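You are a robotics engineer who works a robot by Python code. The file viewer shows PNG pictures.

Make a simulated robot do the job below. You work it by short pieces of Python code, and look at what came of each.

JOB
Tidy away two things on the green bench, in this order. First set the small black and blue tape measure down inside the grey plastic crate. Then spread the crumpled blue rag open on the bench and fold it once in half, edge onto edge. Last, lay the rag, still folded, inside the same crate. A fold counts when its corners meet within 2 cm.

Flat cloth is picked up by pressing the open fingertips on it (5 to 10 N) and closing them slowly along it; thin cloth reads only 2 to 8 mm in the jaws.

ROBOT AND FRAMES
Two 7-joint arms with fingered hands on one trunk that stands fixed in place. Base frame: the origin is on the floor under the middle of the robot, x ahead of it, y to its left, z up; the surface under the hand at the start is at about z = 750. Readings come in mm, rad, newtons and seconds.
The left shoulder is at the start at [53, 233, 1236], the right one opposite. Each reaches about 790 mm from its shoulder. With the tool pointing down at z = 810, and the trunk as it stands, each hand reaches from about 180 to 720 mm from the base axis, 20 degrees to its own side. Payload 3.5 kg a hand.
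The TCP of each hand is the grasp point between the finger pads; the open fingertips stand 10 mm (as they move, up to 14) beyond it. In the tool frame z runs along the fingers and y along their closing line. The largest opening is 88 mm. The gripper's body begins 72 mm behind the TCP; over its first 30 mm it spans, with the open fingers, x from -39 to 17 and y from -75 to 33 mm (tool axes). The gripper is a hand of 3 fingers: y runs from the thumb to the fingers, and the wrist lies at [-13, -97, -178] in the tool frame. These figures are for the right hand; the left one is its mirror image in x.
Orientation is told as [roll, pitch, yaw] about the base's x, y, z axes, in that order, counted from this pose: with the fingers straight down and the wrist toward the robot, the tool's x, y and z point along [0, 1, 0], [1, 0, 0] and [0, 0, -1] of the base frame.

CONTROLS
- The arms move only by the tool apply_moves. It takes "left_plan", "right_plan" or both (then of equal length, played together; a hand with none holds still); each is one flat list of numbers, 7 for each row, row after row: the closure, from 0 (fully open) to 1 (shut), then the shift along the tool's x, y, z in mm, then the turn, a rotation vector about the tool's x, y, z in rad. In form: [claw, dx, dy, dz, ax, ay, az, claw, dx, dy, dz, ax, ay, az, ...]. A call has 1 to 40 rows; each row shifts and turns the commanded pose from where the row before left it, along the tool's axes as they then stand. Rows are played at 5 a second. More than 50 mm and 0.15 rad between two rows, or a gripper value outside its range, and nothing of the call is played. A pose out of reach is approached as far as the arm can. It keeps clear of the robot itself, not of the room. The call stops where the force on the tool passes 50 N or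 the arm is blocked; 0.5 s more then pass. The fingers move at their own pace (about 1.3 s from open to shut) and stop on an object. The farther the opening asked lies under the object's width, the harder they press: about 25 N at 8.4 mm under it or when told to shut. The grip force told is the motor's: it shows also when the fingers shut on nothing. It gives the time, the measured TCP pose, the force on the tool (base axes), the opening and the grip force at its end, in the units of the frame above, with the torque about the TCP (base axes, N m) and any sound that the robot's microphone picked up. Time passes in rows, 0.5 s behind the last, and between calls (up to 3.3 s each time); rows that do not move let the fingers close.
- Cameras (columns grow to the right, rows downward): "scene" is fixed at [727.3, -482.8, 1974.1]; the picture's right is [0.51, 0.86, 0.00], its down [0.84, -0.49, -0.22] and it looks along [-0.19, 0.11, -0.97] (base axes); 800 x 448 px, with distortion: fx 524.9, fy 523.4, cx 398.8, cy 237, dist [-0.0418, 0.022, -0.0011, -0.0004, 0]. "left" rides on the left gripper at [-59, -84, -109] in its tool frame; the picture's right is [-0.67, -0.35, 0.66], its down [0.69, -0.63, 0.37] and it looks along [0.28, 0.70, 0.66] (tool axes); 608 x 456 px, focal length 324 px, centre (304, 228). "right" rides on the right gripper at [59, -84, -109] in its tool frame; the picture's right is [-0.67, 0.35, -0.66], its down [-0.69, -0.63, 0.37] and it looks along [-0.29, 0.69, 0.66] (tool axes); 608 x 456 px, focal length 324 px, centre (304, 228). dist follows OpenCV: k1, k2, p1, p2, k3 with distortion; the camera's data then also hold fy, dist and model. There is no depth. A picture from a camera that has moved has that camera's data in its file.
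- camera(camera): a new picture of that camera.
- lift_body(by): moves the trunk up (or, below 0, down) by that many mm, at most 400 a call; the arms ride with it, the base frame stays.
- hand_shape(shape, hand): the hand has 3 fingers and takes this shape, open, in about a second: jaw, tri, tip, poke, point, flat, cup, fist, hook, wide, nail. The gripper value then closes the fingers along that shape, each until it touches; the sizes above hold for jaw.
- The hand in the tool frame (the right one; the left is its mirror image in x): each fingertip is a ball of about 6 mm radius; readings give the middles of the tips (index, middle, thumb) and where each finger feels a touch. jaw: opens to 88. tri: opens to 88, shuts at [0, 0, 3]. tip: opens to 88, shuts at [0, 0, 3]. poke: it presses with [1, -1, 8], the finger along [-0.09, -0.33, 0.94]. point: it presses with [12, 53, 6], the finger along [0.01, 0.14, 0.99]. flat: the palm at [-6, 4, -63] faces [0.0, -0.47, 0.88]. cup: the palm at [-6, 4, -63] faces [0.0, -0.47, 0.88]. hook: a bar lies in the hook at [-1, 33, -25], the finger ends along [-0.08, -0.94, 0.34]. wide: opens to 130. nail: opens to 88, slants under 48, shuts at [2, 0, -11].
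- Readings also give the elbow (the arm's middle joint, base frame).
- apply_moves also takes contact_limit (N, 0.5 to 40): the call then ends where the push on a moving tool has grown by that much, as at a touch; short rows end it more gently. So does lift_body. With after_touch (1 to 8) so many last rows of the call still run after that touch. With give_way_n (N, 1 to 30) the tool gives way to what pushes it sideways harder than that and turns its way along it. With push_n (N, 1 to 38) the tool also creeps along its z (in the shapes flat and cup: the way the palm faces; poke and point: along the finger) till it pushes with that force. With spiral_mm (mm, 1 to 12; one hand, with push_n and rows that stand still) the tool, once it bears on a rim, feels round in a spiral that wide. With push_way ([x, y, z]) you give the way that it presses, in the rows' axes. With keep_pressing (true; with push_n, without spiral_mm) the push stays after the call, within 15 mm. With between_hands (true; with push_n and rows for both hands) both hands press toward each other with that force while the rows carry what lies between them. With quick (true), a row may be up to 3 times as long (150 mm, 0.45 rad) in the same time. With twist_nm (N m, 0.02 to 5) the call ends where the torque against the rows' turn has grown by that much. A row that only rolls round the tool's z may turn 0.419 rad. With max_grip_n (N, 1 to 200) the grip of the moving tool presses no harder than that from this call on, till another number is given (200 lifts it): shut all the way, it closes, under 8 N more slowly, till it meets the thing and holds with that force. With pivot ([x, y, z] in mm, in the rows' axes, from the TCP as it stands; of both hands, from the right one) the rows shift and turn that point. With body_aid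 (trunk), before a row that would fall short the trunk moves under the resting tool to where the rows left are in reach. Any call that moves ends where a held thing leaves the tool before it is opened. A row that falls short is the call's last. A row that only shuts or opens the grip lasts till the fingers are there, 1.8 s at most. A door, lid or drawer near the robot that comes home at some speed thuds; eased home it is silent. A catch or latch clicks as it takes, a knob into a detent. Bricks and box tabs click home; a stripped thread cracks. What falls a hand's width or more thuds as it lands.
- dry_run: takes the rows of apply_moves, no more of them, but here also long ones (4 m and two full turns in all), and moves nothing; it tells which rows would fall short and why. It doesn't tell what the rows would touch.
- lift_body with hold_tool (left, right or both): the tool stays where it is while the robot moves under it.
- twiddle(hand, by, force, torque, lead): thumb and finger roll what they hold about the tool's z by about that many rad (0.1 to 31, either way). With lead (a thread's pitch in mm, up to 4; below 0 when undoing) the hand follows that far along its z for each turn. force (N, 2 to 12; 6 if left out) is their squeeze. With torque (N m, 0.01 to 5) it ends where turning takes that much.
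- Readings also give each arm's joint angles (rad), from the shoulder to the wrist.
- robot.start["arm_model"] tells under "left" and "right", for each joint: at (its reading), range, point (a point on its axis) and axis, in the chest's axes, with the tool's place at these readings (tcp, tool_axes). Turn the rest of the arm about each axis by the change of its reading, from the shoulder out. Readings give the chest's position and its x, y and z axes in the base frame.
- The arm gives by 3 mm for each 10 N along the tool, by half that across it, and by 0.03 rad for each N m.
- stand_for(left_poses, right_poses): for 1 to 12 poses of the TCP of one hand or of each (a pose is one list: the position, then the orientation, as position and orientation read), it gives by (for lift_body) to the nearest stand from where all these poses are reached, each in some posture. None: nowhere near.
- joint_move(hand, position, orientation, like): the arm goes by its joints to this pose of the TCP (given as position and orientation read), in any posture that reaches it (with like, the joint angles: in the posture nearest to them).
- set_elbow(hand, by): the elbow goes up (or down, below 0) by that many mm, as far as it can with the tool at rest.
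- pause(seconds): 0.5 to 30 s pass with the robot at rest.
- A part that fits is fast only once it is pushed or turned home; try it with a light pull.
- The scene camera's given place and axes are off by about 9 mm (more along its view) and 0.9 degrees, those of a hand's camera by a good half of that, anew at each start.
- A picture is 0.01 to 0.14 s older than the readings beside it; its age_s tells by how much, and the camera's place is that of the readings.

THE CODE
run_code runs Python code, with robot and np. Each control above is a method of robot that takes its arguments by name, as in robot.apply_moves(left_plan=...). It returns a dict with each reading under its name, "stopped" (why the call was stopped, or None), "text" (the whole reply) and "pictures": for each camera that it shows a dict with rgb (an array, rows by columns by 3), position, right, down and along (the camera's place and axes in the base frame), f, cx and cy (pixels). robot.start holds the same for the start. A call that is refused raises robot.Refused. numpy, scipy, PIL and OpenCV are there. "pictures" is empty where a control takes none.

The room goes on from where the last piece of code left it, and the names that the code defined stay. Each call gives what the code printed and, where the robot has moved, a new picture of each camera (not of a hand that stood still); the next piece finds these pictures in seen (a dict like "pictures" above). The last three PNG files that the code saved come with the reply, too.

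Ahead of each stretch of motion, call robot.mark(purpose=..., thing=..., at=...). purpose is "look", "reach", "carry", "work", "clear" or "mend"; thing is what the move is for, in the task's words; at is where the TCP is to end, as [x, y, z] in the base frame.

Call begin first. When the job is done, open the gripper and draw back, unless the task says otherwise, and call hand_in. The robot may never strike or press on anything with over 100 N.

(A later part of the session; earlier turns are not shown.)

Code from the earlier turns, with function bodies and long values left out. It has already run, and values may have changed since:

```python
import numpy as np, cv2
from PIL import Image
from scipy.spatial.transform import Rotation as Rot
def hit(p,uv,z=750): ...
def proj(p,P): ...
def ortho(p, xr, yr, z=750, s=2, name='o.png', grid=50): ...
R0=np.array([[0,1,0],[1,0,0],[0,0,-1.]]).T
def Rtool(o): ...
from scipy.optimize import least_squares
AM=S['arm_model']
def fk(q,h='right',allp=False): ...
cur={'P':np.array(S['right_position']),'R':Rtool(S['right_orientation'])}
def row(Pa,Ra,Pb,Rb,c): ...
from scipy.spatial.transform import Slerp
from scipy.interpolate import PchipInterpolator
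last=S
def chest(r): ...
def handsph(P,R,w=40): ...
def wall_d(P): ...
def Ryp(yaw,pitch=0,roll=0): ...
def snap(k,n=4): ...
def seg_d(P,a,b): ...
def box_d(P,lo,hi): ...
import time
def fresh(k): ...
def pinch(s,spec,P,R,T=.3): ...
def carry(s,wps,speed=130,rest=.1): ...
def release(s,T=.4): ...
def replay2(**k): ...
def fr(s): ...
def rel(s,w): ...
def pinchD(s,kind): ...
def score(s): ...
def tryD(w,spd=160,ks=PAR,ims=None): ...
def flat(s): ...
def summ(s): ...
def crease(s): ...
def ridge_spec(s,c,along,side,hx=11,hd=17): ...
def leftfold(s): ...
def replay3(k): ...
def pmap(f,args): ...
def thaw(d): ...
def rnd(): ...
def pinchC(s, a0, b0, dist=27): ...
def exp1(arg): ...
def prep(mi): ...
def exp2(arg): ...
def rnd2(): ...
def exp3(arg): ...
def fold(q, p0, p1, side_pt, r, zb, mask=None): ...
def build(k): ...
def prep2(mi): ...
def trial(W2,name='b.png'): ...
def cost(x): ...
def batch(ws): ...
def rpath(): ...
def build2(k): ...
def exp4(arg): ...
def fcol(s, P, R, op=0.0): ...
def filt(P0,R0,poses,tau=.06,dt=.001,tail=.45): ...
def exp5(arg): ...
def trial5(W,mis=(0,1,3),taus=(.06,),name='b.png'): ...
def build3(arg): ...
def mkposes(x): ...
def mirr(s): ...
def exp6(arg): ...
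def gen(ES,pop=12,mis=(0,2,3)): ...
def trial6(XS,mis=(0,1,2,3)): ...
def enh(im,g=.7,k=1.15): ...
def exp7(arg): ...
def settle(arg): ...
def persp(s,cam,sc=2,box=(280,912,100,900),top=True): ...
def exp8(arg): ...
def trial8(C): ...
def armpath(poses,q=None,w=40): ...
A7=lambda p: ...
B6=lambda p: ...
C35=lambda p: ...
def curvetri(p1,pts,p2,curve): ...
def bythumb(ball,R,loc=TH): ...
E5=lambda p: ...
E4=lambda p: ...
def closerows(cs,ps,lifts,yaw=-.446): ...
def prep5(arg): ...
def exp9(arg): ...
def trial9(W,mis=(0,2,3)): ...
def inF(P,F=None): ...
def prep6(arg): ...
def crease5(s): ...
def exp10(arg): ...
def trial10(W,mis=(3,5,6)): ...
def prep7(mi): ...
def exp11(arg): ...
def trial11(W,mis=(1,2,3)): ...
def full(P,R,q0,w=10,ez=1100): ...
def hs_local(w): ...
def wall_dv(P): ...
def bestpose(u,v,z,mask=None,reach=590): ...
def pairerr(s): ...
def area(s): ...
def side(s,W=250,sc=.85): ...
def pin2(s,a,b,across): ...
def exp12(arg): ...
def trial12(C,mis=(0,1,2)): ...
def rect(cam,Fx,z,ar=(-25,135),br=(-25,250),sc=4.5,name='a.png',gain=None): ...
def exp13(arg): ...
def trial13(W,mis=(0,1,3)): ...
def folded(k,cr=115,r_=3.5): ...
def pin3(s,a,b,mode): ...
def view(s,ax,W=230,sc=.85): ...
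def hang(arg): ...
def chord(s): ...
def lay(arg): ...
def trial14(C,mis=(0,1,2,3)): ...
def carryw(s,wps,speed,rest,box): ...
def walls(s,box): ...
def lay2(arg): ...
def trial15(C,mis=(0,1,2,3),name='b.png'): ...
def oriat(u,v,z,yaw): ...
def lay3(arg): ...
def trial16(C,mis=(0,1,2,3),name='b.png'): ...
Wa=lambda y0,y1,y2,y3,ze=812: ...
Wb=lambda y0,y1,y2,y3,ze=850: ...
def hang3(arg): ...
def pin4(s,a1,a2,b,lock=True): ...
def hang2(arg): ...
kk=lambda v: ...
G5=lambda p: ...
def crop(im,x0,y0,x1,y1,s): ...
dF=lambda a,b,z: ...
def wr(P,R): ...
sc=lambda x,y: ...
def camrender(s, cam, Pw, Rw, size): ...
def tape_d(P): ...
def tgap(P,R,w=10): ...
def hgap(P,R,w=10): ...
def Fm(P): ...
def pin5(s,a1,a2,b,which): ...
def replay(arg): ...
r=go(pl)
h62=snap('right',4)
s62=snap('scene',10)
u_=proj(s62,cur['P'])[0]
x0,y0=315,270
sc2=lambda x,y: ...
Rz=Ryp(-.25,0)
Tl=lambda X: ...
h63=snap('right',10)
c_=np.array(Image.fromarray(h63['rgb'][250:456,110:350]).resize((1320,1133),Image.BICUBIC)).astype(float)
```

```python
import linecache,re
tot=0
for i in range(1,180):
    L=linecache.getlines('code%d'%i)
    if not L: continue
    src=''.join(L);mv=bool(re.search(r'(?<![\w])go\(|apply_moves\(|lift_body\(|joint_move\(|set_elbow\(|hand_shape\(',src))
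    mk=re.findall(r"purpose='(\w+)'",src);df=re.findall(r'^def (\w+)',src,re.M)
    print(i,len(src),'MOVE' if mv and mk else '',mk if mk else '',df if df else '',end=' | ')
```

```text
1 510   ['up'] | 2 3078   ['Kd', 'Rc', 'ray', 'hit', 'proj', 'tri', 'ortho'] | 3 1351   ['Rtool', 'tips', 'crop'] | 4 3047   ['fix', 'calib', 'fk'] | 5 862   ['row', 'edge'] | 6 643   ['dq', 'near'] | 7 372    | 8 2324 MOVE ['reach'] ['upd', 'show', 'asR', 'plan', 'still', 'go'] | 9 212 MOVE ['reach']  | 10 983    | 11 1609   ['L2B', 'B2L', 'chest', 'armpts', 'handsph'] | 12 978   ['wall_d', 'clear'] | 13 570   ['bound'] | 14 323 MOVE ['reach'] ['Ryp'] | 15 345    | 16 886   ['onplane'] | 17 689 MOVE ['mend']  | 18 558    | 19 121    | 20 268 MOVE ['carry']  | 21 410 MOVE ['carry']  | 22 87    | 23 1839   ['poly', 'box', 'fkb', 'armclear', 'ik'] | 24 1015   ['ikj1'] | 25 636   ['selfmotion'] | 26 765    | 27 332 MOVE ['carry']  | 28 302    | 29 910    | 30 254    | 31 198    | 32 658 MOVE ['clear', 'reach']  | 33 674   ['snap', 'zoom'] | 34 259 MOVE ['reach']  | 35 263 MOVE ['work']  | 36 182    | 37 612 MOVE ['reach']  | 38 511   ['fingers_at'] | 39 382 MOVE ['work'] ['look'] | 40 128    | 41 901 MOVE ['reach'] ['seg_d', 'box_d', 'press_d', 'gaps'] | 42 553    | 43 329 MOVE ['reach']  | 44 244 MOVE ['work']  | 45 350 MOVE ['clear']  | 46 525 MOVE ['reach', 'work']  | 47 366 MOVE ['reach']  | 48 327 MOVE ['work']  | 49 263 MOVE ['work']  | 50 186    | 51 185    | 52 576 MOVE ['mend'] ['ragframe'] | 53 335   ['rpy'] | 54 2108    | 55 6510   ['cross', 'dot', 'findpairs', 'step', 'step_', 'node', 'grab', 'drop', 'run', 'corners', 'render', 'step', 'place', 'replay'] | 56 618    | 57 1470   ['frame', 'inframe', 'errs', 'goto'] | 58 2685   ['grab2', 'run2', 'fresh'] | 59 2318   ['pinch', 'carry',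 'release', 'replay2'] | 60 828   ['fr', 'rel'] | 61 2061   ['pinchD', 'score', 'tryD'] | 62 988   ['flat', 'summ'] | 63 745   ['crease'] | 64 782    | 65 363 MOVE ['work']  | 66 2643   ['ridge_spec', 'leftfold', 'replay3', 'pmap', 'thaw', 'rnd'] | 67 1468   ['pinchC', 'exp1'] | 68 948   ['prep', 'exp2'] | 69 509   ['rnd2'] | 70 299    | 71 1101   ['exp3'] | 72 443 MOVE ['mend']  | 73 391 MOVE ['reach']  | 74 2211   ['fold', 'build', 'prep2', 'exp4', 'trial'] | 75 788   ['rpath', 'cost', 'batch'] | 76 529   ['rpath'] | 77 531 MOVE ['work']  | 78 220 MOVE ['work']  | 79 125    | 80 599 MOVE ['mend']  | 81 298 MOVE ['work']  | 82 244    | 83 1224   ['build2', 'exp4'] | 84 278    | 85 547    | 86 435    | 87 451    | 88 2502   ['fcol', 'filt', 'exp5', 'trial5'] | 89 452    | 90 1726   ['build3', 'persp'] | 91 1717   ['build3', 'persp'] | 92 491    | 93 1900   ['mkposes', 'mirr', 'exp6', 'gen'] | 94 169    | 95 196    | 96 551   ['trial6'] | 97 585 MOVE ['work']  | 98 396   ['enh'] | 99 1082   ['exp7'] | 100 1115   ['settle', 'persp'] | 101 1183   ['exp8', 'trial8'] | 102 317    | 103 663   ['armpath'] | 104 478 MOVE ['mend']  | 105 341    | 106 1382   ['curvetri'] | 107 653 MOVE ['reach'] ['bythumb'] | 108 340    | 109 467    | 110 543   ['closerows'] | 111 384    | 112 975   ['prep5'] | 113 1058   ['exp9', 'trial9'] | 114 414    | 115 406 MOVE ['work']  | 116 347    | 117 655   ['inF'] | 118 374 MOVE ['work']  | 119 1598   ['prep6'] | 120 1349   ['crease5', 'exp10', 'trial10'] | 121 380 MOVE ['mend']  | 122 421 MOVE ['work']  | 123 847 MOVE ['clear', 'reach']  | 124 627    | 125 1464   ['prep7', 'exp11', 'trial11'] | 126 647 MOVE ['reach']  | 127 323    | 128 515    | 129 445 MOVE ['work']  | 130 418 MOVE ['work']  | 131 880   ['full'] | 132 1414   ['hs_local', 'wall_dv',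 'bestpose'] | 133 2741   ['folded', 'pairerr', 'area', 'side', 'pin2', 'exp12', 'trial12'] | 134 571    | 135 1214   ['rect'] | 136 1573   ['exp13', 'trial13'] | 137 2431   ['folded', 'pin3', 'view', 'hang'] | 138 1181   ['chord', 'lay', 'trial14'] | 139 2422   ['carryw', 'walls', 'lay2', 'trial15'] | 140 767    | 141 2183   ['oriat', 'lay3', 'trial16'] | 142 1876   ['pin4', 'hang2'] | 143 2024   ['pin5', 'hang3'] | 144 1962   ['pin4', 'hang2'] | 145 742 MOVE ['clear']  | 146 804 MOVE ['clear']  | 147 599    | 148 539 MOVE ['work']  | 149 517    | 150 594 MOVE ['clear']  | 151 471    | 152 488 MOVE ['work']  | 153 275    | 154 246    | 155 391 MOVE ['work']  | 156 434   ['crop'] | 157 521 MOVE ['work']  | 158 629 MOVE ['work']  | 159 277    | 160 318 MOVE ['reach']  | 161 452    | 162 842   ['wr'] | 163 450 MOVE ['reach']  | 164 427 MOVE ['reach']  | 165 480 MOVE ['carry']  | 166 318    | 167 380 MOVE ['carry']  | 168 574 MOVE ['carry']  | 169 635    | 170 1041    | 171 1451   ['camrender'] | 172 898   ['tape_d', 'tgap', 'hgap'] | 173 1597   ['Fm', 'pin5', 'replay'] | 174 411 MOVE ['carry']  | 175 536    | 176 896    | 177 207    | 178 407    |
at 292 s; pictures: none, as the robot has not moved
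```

```python
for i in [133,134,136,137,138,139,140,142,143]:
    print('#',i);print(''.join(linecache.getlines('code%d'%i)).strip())
import glob, os
print(sorted(glob.glob('*.png')), os.getcwd(), os.cpu_count())
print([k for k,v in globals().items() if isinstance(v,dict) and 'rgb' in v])
```

```text
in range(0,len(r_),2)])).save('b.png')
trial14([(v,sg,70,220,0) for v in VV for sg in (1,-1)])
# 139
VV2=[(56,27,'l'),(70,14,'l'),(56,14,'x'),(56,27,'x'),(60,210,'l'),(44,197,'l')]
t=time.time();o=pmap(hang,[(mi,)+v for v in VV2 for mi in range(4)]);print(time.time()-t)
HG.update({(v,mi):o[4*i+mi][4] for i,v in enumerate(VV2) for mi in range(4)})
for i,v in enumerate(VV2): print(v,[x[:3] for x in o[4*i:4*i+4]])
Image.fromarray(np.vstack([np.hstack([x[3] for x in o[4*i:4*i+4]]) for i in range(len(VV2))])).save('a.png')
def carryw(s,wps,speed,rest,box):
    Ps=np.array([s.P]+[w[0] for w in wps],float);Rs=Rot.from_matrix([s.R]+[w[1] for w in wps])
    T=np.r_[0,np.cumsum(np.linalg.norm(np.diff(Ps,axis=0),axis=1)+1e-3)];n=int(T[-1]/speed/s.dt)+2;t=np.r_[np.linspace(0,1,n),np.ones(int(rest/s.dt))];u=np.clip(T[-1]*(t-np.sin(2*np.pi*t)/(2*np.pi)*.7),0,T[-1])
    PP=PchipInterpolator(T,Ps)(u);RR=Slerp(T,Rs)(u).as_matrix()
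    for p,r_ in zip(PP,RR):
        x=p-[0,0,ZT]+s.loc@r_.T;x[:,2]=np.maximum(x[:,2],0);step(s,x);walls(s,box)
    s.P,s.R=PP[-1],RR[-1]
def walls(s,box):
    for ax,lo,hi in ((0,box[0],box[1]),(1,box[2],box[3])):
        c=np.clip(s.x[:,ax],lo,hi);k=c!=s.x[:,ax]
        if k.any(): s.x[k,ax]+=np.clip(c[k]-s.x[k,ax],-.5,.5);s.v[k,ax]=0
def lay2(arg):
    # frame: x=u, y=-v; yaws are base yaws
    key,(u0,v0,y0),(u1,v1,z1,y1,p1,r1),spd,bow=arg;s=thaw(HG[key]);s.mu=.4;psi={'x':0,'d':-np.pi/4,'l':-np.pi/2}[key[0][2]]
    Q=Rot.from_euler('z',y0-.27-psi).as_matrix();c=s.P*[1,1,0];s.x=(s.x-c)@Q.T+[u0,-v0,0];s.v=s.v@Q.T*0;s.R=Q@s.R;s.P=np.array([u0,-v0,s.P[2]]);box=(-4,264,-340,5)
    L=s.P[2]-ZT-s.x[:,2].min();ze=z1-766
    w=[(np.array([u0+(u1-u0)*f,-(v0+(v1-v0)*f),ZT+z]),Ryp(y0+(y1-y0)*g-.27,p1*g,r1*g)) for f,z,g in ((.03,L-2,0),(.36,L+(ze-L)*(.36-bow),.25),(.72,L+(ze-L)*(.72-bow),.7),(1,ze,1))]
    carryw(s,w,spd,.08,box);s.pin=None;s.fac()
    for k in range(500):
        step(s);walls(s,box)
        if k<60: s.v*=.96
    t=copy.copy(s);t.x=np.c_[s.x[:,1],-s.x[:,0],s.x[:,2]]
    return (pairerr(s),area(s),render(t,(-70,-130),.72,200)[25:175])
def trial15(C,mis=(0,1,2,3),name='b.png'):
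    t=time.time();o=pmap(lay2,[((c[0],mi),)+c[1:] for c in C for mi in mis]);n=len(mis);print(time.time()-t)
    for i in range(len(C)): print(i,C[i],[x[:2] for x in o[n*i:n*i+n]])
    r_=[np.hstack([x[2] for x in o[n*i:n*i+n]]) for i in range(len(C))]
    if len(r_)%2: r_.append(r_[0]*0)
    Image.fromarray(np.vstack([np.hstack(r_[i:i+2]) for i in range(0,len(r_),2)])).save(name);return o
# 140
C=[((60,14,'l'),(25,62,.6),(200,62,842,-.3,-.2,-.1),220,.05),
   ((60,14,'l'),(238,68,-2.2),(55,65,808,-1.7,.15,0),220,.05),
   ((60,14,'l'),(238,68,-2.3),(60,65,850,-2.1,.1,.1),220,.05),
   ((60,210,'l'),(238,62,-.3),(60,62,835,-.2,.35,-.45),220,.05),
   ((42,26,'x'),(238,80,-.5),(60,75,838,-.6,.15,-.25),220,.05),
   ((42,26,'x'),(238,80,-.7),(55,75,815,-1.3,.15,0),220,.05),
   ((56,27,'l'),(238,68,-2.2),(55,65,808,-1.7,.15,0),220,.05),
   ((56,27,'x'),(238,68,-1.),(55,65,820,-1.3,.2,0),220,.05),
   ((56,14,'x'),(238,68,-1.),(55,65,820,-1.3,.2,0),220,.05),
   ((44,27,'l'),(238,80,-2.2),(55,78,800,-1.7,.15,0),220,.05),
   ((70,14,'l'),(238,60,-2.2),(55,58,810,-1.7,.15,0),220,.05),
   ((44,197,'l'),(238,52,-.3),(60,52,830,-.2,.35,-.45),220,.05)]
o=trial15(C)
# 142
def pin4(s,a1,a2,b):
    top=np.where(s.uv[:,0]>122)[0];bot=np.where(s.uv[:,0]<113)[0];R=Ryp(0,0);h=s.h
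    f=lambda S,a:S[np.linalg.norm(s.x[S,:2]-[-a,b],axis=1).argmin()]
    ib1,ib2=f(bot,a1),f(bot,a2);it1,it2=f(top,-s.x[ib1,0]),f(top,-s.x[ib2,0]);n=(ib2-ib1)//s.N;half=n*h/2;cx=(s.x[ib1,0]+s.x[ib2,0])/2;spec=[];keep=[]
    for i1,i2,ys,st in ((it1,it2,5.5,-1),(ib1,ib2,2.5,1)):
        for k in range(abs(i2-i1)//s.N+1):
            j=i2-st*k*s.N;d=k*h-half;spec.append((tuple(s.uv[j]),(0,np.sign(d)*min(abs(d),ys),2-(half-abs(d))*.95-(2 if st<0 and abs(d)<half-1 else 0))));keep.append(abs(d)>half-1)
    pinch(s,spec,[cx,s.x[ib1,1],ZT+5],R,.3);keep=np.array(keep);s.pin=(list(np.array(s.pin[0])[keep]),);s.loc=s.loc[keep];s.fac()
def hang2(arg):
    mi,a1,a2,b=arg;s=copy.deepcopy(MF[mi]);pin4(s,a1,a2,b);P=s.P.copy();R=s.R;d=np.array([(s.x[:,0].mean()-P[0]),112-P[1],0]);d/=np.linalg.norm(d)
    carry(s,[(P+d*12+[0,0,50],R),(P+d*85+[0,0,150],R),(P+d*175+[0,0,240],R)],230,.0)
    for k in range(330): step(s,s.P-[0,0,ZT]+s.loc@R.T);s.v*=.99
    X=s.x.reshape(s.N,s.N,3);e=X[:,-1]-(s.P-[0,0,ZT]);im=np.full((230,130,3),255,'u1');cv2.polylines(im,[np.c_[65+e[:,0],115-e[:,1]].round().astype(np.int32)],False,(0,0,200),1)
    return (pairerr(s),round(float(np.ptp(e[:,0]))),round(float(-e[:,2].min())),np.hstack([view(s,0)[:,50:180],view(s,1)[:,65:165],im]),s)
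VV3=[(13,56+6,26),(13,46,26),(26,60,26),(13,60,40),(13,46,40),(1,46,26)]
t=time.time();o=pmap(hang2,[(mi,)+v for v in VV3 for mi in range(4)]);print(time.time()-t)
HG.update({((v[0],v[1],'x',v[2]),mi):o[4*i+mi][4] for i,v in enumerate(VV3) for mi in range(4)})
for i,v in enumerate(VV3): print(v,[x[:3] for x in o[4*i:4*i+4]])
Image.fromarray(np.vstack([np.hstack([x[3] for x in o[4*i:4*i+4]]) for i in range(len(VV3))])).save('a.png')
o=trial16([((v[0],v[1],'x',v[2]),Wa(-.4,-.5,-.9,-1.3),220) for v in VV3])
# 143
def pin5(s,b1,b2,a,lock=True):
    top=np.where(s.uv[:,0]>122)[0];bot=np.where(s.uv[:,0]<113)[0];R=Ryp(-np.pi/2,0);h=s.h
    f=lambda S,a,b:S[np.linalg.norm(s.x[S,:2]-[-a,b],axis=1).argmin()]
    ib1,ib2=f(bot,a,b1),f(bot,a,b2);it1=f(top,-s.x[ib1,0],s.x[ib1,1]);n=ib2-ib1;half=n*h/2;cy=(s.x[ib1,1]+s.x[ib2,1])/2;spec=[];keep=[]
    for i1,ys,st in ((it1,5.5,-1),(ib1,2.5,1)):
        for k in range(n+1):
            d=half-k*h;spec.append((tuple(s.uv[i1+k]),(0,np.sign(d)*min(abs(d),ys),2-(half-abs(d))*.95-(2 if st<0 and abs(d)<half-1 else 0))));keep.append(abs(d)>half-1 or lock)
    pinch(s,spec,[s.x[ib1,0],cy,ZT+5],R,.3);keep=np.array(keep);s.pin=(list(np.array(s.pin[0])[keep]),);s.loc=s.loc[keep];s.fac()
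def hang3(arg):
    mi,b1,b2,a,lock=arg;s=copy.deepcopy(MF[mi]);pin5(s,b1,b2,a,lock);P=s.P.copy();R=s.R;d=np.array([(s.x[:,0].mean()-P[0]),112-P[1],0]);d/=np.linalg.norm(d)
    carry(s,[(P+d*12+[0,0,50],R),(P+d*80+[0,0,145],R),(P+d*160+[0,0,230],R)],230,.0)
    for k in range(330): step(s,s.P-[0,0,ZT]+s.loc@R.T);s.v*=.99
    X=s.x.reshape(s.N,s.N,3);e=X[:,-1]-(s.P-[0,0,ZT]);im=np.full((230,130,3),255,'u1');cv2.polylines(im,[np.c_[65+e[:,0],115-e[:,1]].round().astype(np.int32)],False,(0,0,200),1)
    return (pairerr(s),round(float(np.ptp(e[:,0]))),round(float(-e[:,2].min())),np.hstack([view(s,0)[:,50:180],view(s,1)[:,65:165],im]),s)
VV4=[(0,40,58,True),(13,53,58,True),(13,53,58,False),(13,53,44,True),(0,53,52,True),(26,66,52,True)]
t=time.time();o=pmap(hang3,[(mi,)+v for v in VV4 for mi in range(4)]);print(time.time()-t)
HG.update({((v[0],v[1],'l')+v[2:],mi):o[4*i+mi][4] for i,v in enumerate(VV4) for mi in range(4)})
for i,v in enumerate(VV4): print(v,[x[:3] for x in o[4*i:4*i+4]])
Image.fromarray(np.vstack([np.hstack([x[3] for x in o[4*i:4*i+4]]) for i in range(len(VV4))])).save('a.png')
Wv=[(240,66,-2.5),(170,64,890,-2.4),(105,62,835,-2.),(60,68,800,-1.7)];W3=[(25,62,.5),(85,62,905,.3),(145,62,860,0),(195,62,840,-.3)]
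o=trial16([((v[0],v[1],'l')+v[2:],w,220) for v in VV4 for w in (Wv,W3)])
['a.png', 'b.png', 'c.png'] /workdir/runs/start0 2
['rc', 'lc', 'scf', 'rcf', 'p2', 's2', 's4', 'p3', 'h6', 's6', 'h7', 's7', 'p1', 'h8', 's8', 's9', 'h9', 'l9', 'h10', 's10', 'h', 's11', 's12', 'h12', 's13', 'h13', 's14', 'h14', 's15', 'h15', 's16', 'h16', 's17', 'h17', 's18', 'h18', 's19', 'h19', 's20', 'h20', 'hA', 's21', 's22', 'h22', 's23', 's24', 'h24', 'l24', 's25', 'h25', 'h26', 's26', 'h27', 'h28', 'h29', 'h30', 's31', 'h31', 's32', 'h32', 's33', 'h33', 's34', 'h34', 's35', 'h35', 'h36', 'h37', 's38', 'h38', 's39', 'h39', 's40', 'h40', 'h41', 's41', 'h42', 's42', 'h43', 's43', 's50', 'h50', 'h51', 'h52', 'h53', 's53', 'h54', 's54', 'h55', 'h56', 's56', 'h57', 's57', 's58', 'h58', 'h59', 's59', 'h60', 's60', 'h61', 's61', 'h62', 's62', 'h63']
at 292 s; pictures: none, as the robot has not moved
```

```python
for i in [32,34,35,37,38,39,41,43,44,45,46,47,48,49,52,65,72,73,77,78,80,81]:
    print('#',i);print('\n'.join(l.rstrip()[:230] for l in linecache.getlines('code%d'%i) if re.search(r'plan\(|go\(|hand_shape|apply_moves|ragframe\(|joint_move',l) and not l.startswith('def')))
names=['s10','s11','s12','s13','s14','s15','s16','s17','s18','s19','s20','s21','s22','s23','s24','s25','s26','s31','s32','s33','s34','s35','s38','s39','s40']
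T_=[]
for n in names:
    im=np.ascontiguousarray(np.array(Image.fromarray(np.array(globals()[n]['rgb'])[215:405,300:490].astype('u1')).resize((300,300),Image.BICUBIC)));cv2.putText(im,n,(4,16),0,.6,(255,255,0),2);T_.append(im)
Image.fromarray(np.vstack([np.hstack(T_[i:i+5]) for i in range(0,25,5)])).save('a.png')
```

```text
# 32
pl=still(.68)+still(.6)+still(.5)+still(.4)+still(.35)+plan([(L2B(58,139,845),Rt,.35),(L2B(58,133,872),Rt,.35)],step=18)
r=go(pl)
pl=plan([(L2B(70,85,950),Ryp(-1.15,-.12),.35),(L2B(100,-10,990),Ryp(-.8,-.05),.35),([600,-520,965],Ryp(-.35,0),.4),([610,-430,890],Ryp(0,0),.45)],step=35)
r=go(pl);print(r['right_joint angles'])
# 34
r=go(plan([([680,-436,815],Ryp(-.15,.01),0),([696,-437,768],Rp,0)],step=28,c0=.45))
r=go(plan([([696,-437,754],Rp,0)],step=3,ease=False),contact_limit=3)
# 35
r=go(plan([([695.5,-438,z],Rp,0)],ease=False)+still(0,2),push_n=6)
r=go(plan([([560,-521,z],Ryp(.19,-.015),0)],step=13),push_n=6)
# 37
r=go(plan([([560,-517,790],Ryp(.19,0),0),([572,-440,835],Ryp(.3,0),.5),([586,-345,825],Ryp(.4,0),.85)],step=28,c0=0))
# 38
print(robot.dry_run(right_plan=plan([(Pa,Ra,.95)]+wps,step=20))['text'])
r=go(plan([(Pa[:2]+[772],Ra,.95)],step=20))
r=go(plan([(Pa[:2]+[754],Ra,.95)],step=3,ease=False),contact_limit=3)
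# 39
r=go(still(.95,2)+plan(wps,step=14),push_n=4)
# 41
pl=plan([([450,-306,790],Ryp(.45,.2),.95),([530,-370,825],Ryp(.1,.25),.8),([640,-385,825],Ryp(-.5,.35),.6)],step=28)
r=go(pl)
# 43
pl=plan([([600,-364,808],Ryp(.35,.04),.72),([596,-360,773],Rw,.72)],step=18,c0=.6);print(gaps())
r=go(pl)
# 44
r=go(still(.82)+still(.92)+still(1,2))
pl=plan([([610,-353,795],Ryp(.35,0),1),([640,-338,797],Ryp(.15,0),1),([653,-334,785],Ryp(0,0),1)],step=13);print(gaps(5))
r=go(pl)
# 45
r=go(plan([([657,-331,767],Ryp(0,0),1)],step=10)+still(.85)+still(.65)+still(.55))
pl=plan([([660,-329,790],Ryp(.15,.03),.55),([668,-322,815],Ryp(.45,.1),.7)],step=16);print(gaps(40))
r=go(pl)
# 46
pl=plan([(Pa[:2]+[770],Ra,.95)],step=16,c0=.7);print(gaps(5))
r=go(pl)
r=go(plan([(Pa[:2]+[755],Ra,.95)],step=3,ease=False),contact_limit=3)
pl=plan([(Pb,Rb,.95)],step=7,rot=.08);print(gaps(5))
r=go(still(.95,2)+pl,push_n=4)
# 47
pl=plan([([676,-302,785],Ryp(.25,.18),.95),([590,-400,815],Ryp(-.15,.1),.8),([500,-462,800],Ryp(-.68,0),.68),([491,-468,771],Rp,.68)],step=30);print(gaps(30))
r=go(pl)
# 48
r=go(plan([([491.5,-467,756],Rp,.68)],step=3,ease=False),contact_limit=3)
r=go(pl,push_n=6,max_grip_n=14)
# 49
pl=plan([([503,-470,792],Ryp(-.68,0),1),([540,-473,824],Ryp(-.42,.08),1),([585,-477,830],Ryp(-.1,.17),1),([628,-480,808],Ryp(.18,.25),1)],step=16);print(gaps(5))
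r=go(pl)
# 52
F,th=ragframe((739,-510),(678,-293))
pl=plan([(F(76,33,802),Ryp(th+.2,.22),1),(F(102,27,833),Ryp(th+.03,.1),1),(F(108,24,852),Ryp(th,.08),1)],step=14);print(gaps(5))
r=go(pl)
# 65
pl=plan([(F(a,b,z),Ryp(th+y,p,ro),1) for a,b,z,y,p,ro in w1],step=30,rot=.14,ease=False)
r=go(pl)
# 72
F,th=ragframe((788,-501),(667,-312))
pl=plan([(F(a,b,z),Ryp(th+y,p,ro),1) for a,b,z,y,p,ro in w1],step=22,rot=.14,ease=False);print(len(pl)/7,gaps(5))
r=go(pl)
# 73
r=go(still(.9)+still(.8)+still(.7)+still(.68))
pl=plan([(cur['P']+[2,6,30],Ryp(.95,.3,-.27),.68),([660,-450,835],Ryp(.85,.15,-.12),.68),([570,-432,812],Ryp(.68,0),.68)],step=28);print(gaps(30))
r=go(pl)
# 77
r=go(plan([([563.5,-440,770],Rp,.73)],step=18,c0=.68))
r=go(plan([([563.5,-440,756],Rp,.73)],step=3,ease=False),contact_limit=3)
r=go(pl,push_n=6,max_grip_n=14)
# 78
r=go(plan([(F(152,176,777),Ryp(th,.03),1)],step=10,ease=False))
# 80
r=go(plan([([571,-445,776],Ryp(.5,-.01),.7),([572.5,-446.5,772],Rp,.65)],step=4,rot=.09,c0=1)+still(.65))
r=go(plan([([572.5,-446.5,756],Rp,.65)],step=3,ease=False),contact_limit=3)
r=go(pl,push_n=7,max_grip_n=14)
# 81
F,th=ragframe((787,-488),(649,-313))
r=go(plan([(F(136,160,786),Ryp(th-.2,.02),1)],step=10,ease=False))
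at 292 s; pictures: a.png
```

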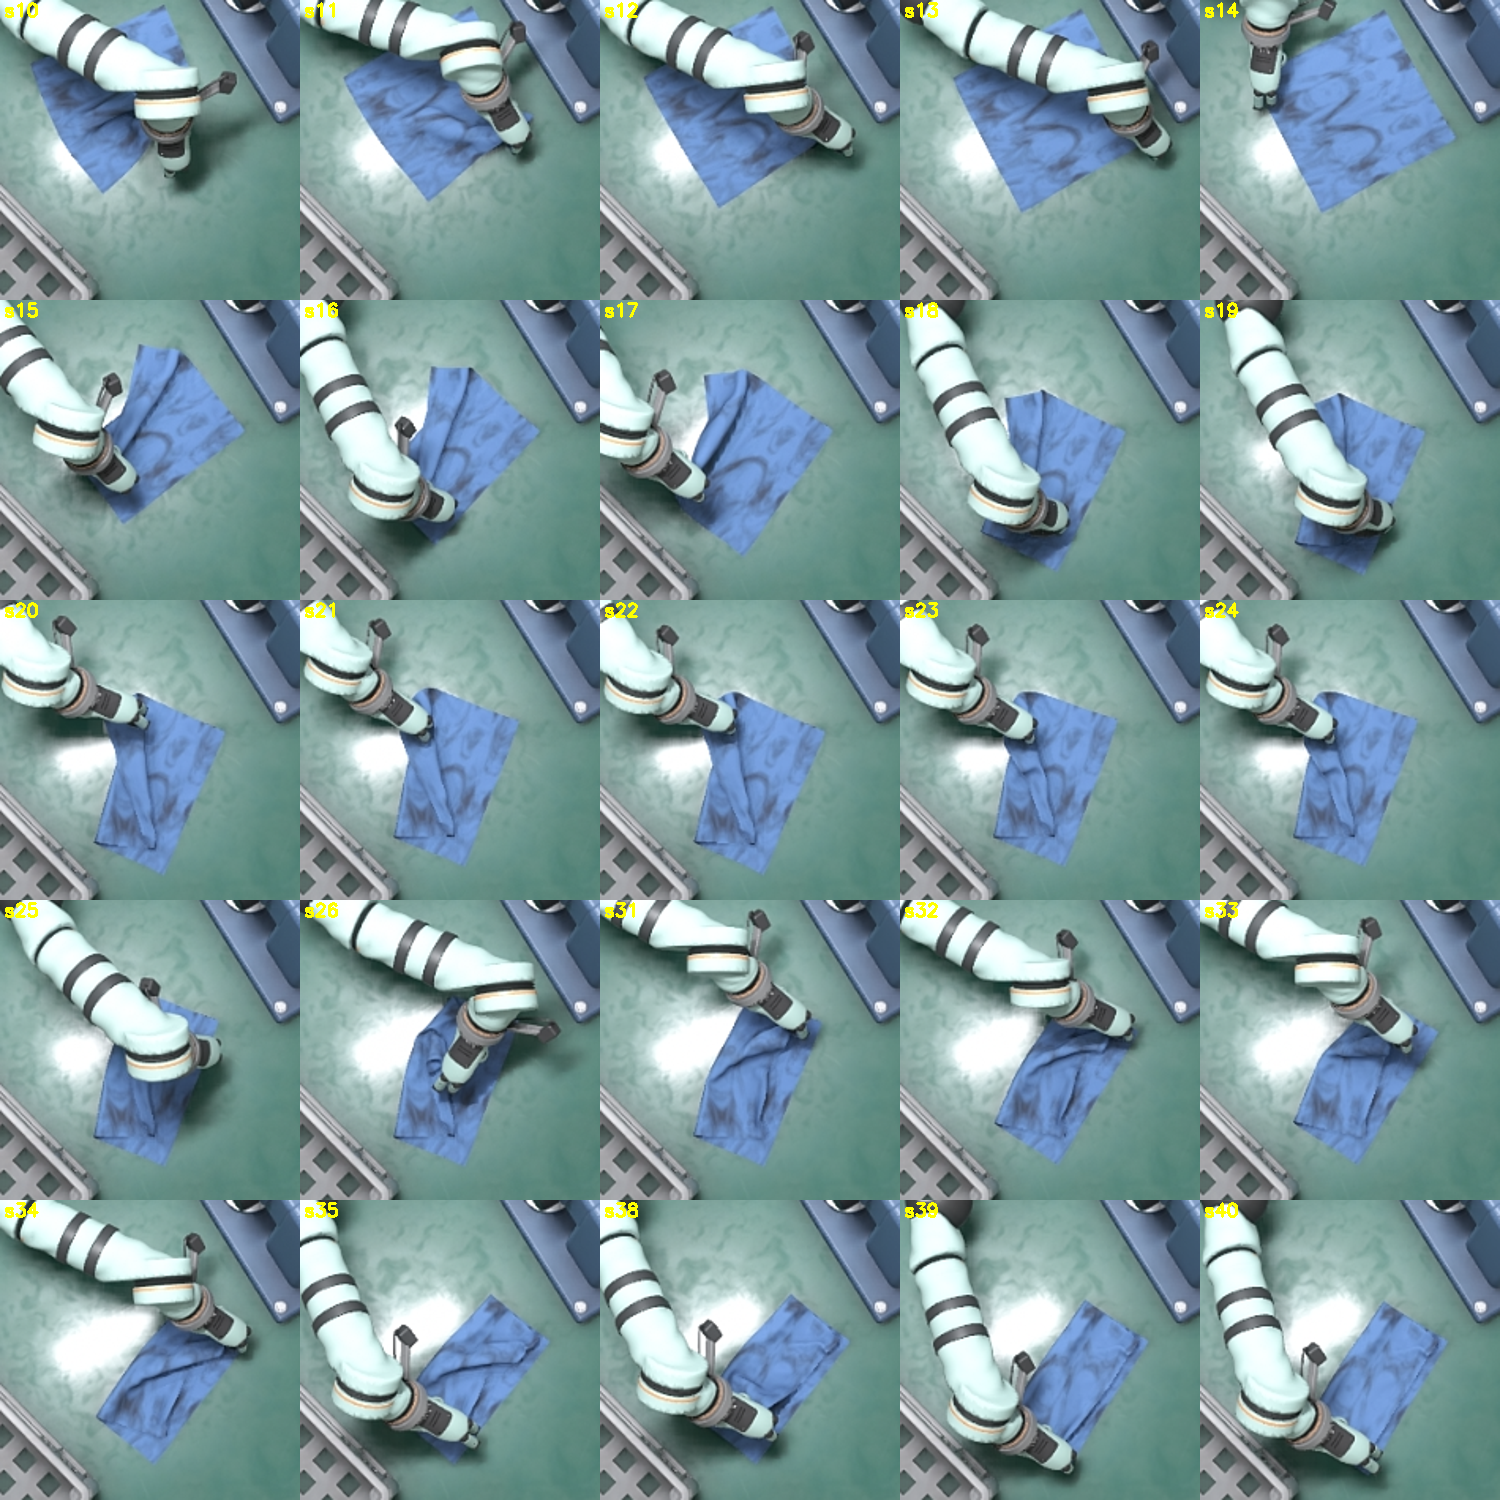

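```python
AL=robot.start['arm_model']['left'];print(AL['range'],AL['at'])
for p in [(85,303),(200,238),(340,161),(500,72)]: print(hit(s62,p,751).round())
ortho(s62,(250,900),(-750,50),z=752,s=1.5,name='a.png')
```

```text
[[-1.15192, 2.96706], [-0.40143, 2.56563], [-2.56563, 2.56563], [0.03491, 2.51327], [-2.86234, 2.86234], [-2.86234, 2.86234], [-3.00197, 3.00197]] [1.80327, 0.44523, -1.36589, 1.37131, 1.63642, -1.6448, 1.85755]
[  253. -1040.   751.]
[ 249. -737.  751.]
[ 248. -351.  751.]
[242. 129. 751.]
at 292 s; pictures: a.png
```

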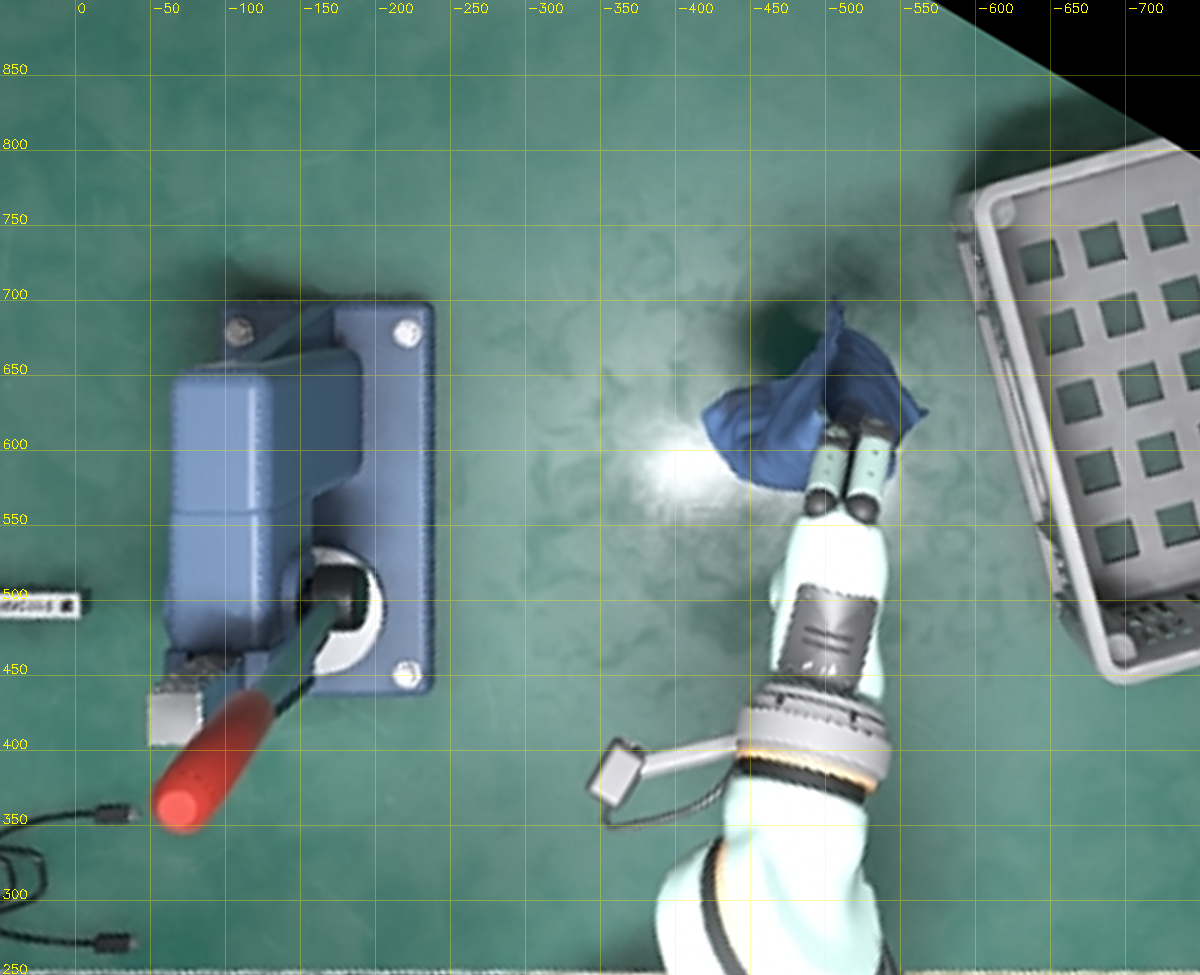

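```python
def press_d(P): return min(box_d(P,(437,-242,700),(700,-95,785)),box_d(P,(478,-200,880),(670,-130,1000)),box_d(P,(475,-195,880),(525,-145,1090)),box_d(P,(600,-200,700),(690,-130,1000)),
    seg_d(P,(539,-222,951),(539,-190,951))-26,seg_d(P,(539,-225,951),(500,-225,1219))-15)
def fkh(q,h):
    Pc,Rch=chest(last);t,R,pts=fk(q,h,allp=True);return Rch@t+Pc,Rch@R,pts@Rch.T+Pc
LIMS={h:np.array(AM[h]['range']) for h in AM}
def ikh(P,R,q0,h,ez=None,w=.3):
    L_=LIMS[h]
    def res(q):
        p,r_,pts=fkh(q,h);o=list(p-P)+list(200*Rot.from_matrix(r_.T@R).as_rotvec())+list(w*(q-q0))
        if ez is not None:o.append(.02*(pts[3][2]-ez))
        return o
    s=least_squares(res,np.clip(q0,L_[:,0]+.04,L_[:,1]-.04),bounds=(L_[:,0]+.03,L_[:,1]-.03));return s.x,np.linalg.norm(s.fun[:6])
def hsph(P,R,h,w=30):
    s=handsph(np.zeros(3),np.eye(3),w);m=np.array([-1,1,1]) if h=='left' else 1
    return [(P+R@(p*m),r) for p,r in s]
def armsph(q,h,w=30):
    P,R,pts=fkh(q,h);W_,E_,S_=pts[5],pts[3],pts[1]
    return hsph(P,R,h,w)+[(E_+(W_-E_)*t,42) for t in np.linspace(0,.9,8)]+[(S_+(E_-S_)*t,48) for t in np.linspace(0,1,6)]
def sphgap(A,B):
    a=np.array([p for p,_ in A]);b=np.array([p for p,_ in B]);d=np.linalg.norm(a[:,None]-b[None],axis=2)-np.array([r for _,r in A])[:,None]-np.array([r for _,r in B])[None];return round(d.min())
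def pose(h): return np.array(last[h+'_position'],float),Rtool(last[h+'_orientation'])
def plan2(W,step=25,rot=.11,ease=True,start=None,c0=None):
    # W: list of dict(hand->(P,R,c)); shared timing
    hs=list(W[0]);S={h:(start[h] if start else pose(h)) for h in hs}
    Ps={h:np.array([S[h][0]]+[np.array(w[h][0],float) for w in W]) for h in hs};Rs={h:Rot.from_matrix([S[h][1]]+[w[h][1] for w in W]) for h in hs}
    cs={h:[W[0][h][2] if c0 is None else c0[h]]+[w[h][2] for w in W] for h in hs}
    d=np.max([np.maximum(np.linalg.norm(np.diff(Ps[h],axis=0),axis=1)/step,(Rs[h][:-1].inv()*Rs[h][1:]).magnitude()/rot) for h in hs],axis=0).clip(.05)
    T=np.r_[0,np.cumsum(d)];n=int(np.ceil(T[-1]))+(1 if ease else 0)
    while True:
        w=np.ones(n)
        if ease and n>2: w[0]=w[-1]=.5
        ts=np.minimum(np.cumsum(w)/w.sum()*T[-1],T[-1]);out={};poses={};ok=True
        for h in hs:
            f=PchipInterpolator(T,Ps[h]);sl=Slerp(T,Rs[h]);Pa,Ra=S[h];rows=[];poses[h]=[]
            for t in ts:
                Pb,Rb=f(t),sl(t).as_matrix();rows.append(row(Pa,Ra,Pb,Rb,float(np.interp(t,T,cs[h]))));Pa,Ra=Pb,Rb;poses[h].append((Pb,Rb))
            a=np.array(rows);ok&=np.linalg.norm(a[:,1:4],axis=1).max()<49 and np.linalg.norm(a[:,4:],axis=1).max()<.148;out[h+'_plan']=[float(x) for x in a.ravel()]
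        if ok: break
        n+=1
    plan2.poses=poses;return out
def check2(poses,q=None,verbose=True):
    q=dict(q) if q else {h:np.array(last[h+'_joint angles']) for h in ('left','right')};n=len(next(iter(poses.values())));o=[]
    for i in range(n):
        e={}
        for h in poses: q[h],e[h]=ikh(*poses[h][i],q[h],h)
        S={h:armsph(q[h],h) for h in q}
        o.append((round(max(e.values())),round(min(press_d(p)-r for p,r in S['left'])),round(min(min(press_d(p),wall_d(p))-r for p,r in S['right'])),sphgap(S['left'],S['right'])))
    if verbose: print('ik,Lpress,Robst,LR',o,'\n elbows',{h:fkh(q[h],h)[2][3].round().tolist() for h in q},{h:q[h].round(2).tolist() for h in q})
    return o,q
print(fkh(np.array(last['left_joint angles']),'left')[0],last['left_position'],fkh(np.array(last['left_joint angles']),'left')[2][1])
W=[dict(left=((420,-110,1060),Ryp(-.45,0),.5),right=((620,-480,1100),Ryp(0,-.3),1)),
   dict(left=((400,-260,950),Ryp(-.7,0),.6),right=((560,-500,950),Ryp(.3,-.1),1)),
   dict(left=((445,-360,763),Ryp(-.5,-.05),.7),right=((510,-540,800),Ryp(.5,0),1)),
   dict(left=((500,-340,965),Ryp(-.6,-.35),1),right=((580,-488,965),Ryp(.5,0),1)),
   dict(left=((385,-402,850),Ryp(-.8,-.25),1),right=((466,-550,850),Ryp(.5,0),1)),
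   dict(left=((485,-348,768),Ryp(-.5,-.05),1),right=((566,-496,768),Ryp(.5,0),1))]
st=None;q_=None;allp={'left_plan':[],'right_plan':[]}
for w in W:
    pl=plan2([w],step=48,rot=.145,ease=False,start=st);o,q_=check2(plan2.poses,q_);st={h:plan2.poses[h][-1] for h in w}
    for k in pl: allp[k]+=pl[k]
print(len(allp['left_plan'])//7);print(robot.dry_run(**allp)['text'])
```

```text
[ 554.4  -53.6 1111.7] [556.6, -55.4, 1108.3] [177.1 229.1 916.3]
ik,Lpress,Robst,LR [(0, 65, 146, 256), (0, 46, 149, 267), (0, 26, 152, 266), (0, 21, 155, 240)] 
 elbows {'left': [394.0, 202.0, 1125.0], 'right': [306.0, -487.0, 1009.0]} {'left': [2.79, 0.58, -1.03, 1.55, 2.45, -2.17, 2.0], 'right': [2.19, 1.64, -0.68, 1.2, 2.05, -1.92, 0.7]}
ik,Lpress,Robst,LR [(0, 14, 170, 210), (0, 20, 148, 178), (0, 39, 127, 145), (0, 65, 113, 115)] 
 elbows {'left': [405.0, 78.0, 1046.0], 'right': [195.0, -518.0, 999.0]} {'left': [2.62, 0.12, -1.01, 1.35, 1.99, -1.92, 1.77], 'right': [1.86, 2.07, -1.0, 1.5, 2.51, -1.49, 0.14]}
ik,Lpress,Robst,LR [(0, 66, 105, 90), (0, 69, 85, 75), (0, 66, 63, 73), (0, 66, 46, 82), (0, 73, 35, 90)] 
 elbows {'left': [362.0, -11.0, 937.0], 'right': [155.0, -518.0, 994.0]} {'left': [2.42, -0.32, -1.28, 0.86, 1.52, -1.56, 1.74], 'right': [1.84, 2.21, -1.49, 1.61, 2.69, -1.18, -0.52]}
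ik,Lpress,Robst,LR [(0, 66, 46, 92), (0, 62, 67, 89), (0, 59, 90, 92), (0, 55, 113, 100), (0, 47, 127, 106)] 
 elbows {'left': [381.0, 35.0, 1028.0], 'right': [258.0, -510.0, 994.0]} {'left': [2.64, -0.05, -1.11, 0.96, 1.48, -1.53, 1.54], 'right': [2.08, 1.85, -1.06, 1.27, 2.6, -1.86, 0.14]}
ik,Lpress,Robst,LR [(0, 67, 113, 91), (0, 79, 93, 69), (0, 93, 71, 49), (0, 106, 54, 33)] 
 elbows {'left': [349.0, -12.0, 979.0], 'right': [119.0, -516.0, 983.0]} {'left': [2.58, -0.29, -1.17, 0.99, 1.41, -1.42, 1.6], 'right': [2.04, 2.33, -1.49, 1.62, 2.7, -1.45, -0.37]}
ik,Lpress,Robst,LR [(0, 87, 48, 59), (0, 66, 53, 87), (0, 43, 53, 102)] 
 elbows {'left': [376.0, 0.0, 936.0], 'right': [203.0, -523.0, 980.0]} {'left': [2.39, -0.27, -1.28, 0.82, 1.51, -1.51, 1.63], 'right': [1.98, 2.04, -1.63, 1.63, 2.51, -1.03, -0.4]}
25
left hand would fall short: row 8, 9, 10, 11, 12, 13, 16, 17, 18, 19, 20, 21, 22 (row 8: the arm would meet the robot's body; short by 12.0 mm and 0.017 rad; no clear posture reaches the last pose from here; it does with the tool turned by [-0.506, -0.14, -0.017] rad about the base axes; with body_aid the robot looks for a place from which the rows are in reach)
left fingertips at the last pose, as now bent (base frame): [[524.0, -376.0, 770.0], [532.0, -364.0, 769.0], [440.0, -324.0, 766.0]]
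right fingertips at the last pose, as now bent (base frame): [[569.0, -485.0, 764.0], [577.0, -498.0, 765.0], [562.0, -495.0, 766.0]]
at 292 s; pictures: scene
```

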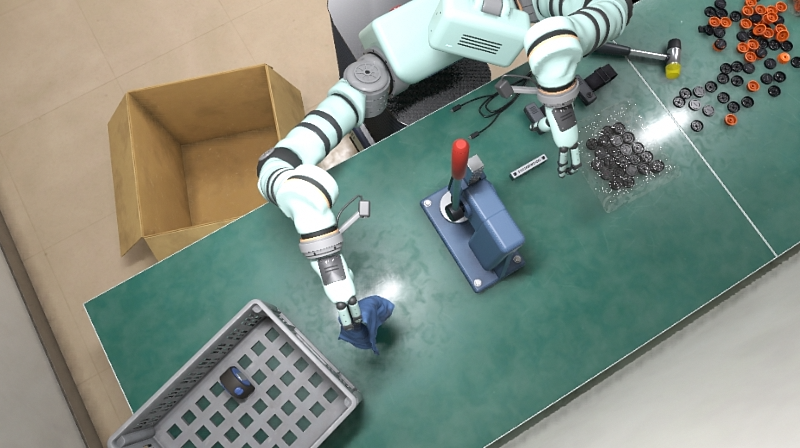

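```python
s63=snap('scene',6);h63=snap('right',3)
x0,y0=315,270
Image.fromarray(np.hstack([np.array(Image.fromarray(enh(s_['rgb'][y0:y0+100,x0:x0+100])).resize((700,700),Image.BICUBIC)) for s_ in (s62,s63)])).save('a.png')
def longrows(h,poses,c):
    Pa,Ra=pose(h);o=[]
    for P,R in poses: o+=row(Pa,Ra,np.array(P,float),R,c);Pa,Ra=np.array(P,float),R
    return [float(x) for x in o]
def tryL(P,R,right=None):
    lp=[((420,-110,1060),Ryp(-.45,-.1)),((400,-250,950),Ryp(-.6,-.3)),(P,R)]
    k=dict(left_plan=longrows('left',lp,.7))
    if right: k['right_plan']=longrows('right',[right]*3,1.)
    t=robot.dry_run(**k)['text'].split('\n')[0]
    if 'every row' in t: return 'ok'
    m=re.search(r'row ([\d, ]+) \(row \d+: (.*?); short by ([\d.]+)',t)
    return (m.group(1)+('B' if 'body' in m.group(2) else 'R' if 'reach' in m.group(2) else m.group(2)[:25])+m.group(3)[:-2]) if m else t[:80]
t=time.time()
for P in [(480,-340,765),(430,-340,765),(380,-340,765),(380,-400,850),(430,-290,765),(360,-290,765)]:
    print(P,[(o,tryL(P,Ryp(*o))) for o in [(-1.1,0,0),(-1.1,-.3,0),(-1.1,-.55,0),(-.5,-.15,-.3),(-.2,0,-.55),(-1.5,-.2,0)]])
print(time.time()-t)
```

```text
(480, -340, 765) [((-1.1, 0, 0), '2, 3B134'), ((-1.1, -0.3, 0), '2, 3B134'), ((-1.1, -0.55, 0), '2, 3B134'), ((-0.5, -0.15, -0.3), '2, 3B134'), ((-0.2, 0, -0.55), '2, 3B134'), ((-1.5, -0.2, 0), '2, 3B134')]
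(430, -340, 765) [((-1.1, 0, 0), '2, 3B134'), ((-1.1, -0.3, 0), '2, 3B134'), ((-1.1, -0.55, 0), '2, 3B134'), ((-0.5, -0.15, -0.3), '2, 3B134'), ((-0.2, 0, -0.55), '2, 3B134'), ((-1.5, -0.2, 0), '2, 3B134')]
(380, -340, 765) [((-1.1, 0, 0), '2, 3B134'), ((-1.1, -0.3, 0), '2, 3B134'), ((-1.1, -0.55, 0), '2, 3B134'), ((-0.5, -0.15, -0.3), '2, 3B134'), ((-0.2, 0, -0.55), '2, 3B134'), ((-1.5, -0.2, 0), '2, 3B134')]
(380, -400, 850) [((-1.1, 0, 0), '2, 3B134'), ((-1.1, -0.3, 0), '2, 3B134'), ((-1.1, -0.55, 0), '2, 3B134'), ((-0.5, -0.15, -0.3), '2, 3B134'), ((-0.2, 0, -0.55), '2, 3B134'), ((-1.5, -0.2, 0), '2, 3B134')]
(430, -290, 765) [((-1.1, 0, 0), '2, 3B134'), ((-1.1, -0.3, 0), '2, 3B134'), ((-1.1, -0.55, 0), '2, 3B134'), ((-0.5, -0.15, -0.3), '2, 3B134'), ((-0.2, 0, -0.55), '2, 3B134'), ((-1.5, -0.2, 0), '2, 3B134')]
(360, -290, 765) [((-1.1, 0, 0), '2, 3B134'), ((-1.1, -0.3, 0), '2, 3B134'), ((-1.1, -0.55, 0), '2, 3B134'), ((-0.5, -0.15, -0.3), '2, 3B134'), ((-0.2, 0, -0.55), '2, 3B134'), ((-1.5, -0.2, 0), '2, 3B134')]
31.682105779647827
at 292 s; pictures: scene, a.png
```

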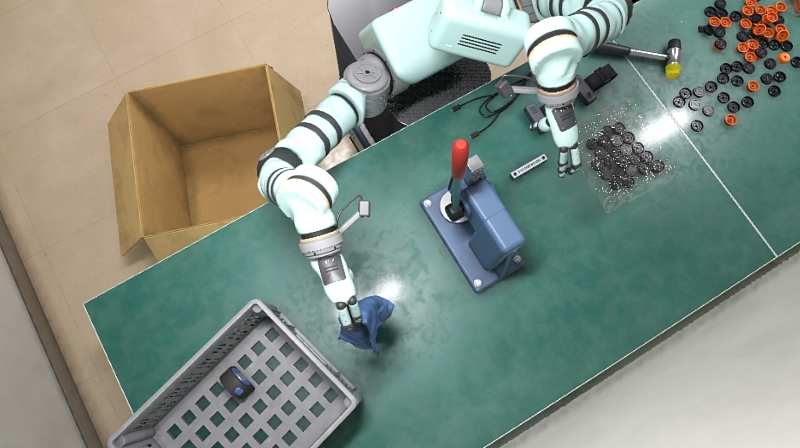

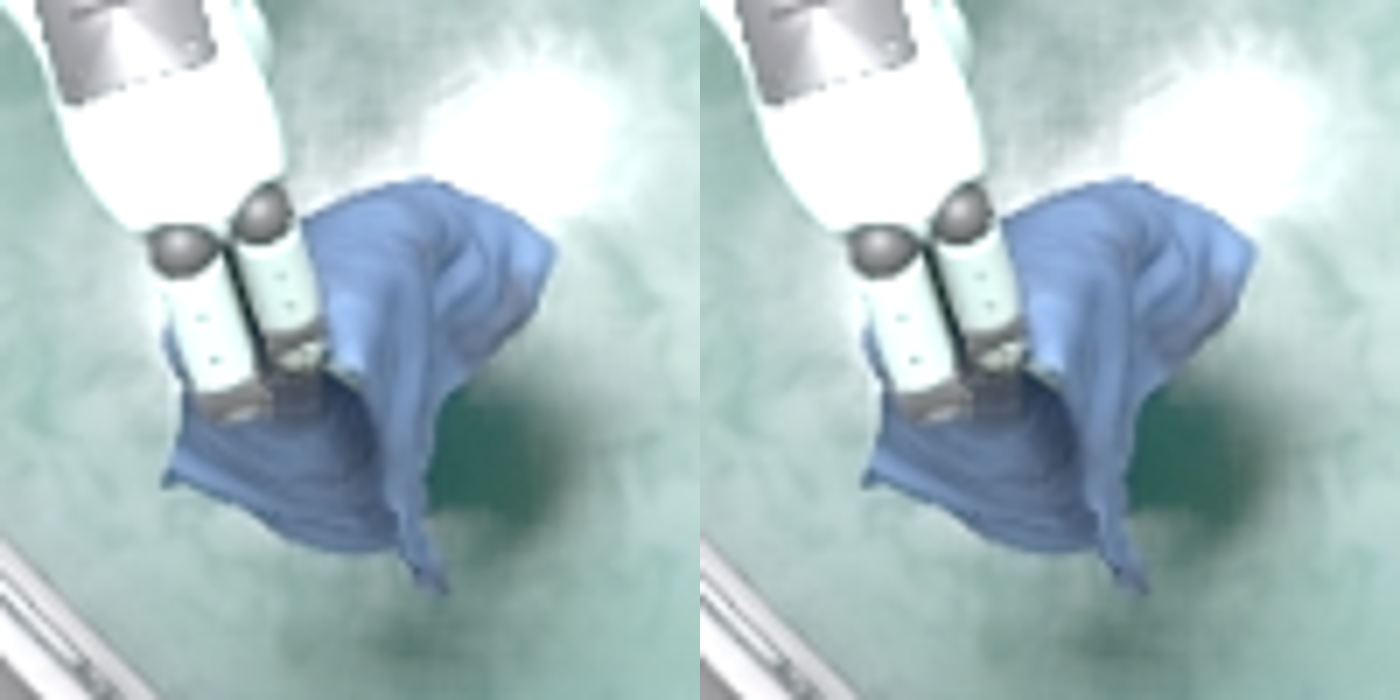

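```python
def ori(R): return [float(x) for x in Rot.from_matrix(R@R0.T).as_euler('xyz')]
def sf(P,R,h='left'):
    r=robot.stand_for(**{h+'_poses':[[float(x) for x in P]+ori(R)]});return r.get('by')
t=time.time();r=robot.stand_for(left_poses=[[480.,-340,765]+ori(Ryp(-1.1,-.3))]);print(r,time.time()-t)
for P in [(480,-340,765),(430,-340,765),(370,-340,765),(380,-400,850),(430,-290,765),(360,-290,765),(380,-200,765)]:
    print(P,[(o,sf(P,Ryp(*o))) for o in [(-1.1,0,0),(-1.1,-.3,0),(-1.1,-.6,0),(-.5,-.15,-.3),(-.2,0,-.55),(-1.6,-.3,0)]],round(time.time()-t))
```

```text
{'stopped': None, 'text': 'by: 0.0', 'by': 0.0, 'pictures': {}} 0.16225194931030273
(480, -340, 765) [((-1.1, 0, 0), None), ((-1.1, -0.3, 0), 0.0), ((-1.1, -0.6, 0), 0.0), ((-0.5, -0.15, -0.3), 100.0), ((-0.2, 0, -0.55), 100.0), ((-1.6, -0.3, 0), 0.0)] 1
(430, -340, 765) [((-1.1, 0, 0), None), ((-1.1, -0.3, 0), 100.0), ((-1.1, -0.6, 0), 0.0), ((-0.5, -0.15, -0.3), 100.0), ((-0.2, 0, -0.55), 100.0), ((-1.6, -0.3, 0), 0.0)] 2
(370, -340, 765) [((-1.1, 0, 0), None), ((-1.1, -0.3, 0), 100.0), ((-1.1, -0.6, 0), 100.0), ((-0.5, -0.15, -0.3), None), ((-0.2, 0, -0.55), 100.0), ((-1.6, -0.3, 0), 0.0)] 3
(380, -400, 850) [((-1.1, 0, 0), None), ((-1.1, -0.3, 0), None), ((-1.1, -0.6, 0), None), ((-0.5, -0.15, -0.3), None), ((-0.2, 0, -0.55), None), ((-1.6, -0.3, 0), None)] 4
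(430, -290, 765) [((-1.1, 0, 0), 100.0), ((-1.1, -0.3, 0), 0.0), ((-1.1, -0.6, 0), 0.0), ((-0.5, -0.15, -0.3), 0.0), ((-0.2, 0, -0.55), 0.0), ((-1.6, -0.3, 0), 0.0)] 5
(360, -290, 765) [((-1.1, 0, 0), 100.0), ((-1.1, -0.3, 0), 0.0), ((-1.1, -0.6, 0), 0.0), ((-0.5, -0.15, -0.3), 100.0), ((-0.2, 0, -0.55), 100.0), ((-1.6, -0.3, 0), 0.0)] 6
(380, -200, 765) [((-1.1, 0, 0), 0.0), ((-1.1, -0.3, 0), 0.0), ((-1.1, -0.6, 0), 0.0), ((-0.5, -0.15, -0.3), 0.0), ((-0.2, 0, -0.55), 0.0), ((-1.6, -0.3, 0), 0.0)] 7
at 292 s; pictures: scene
```

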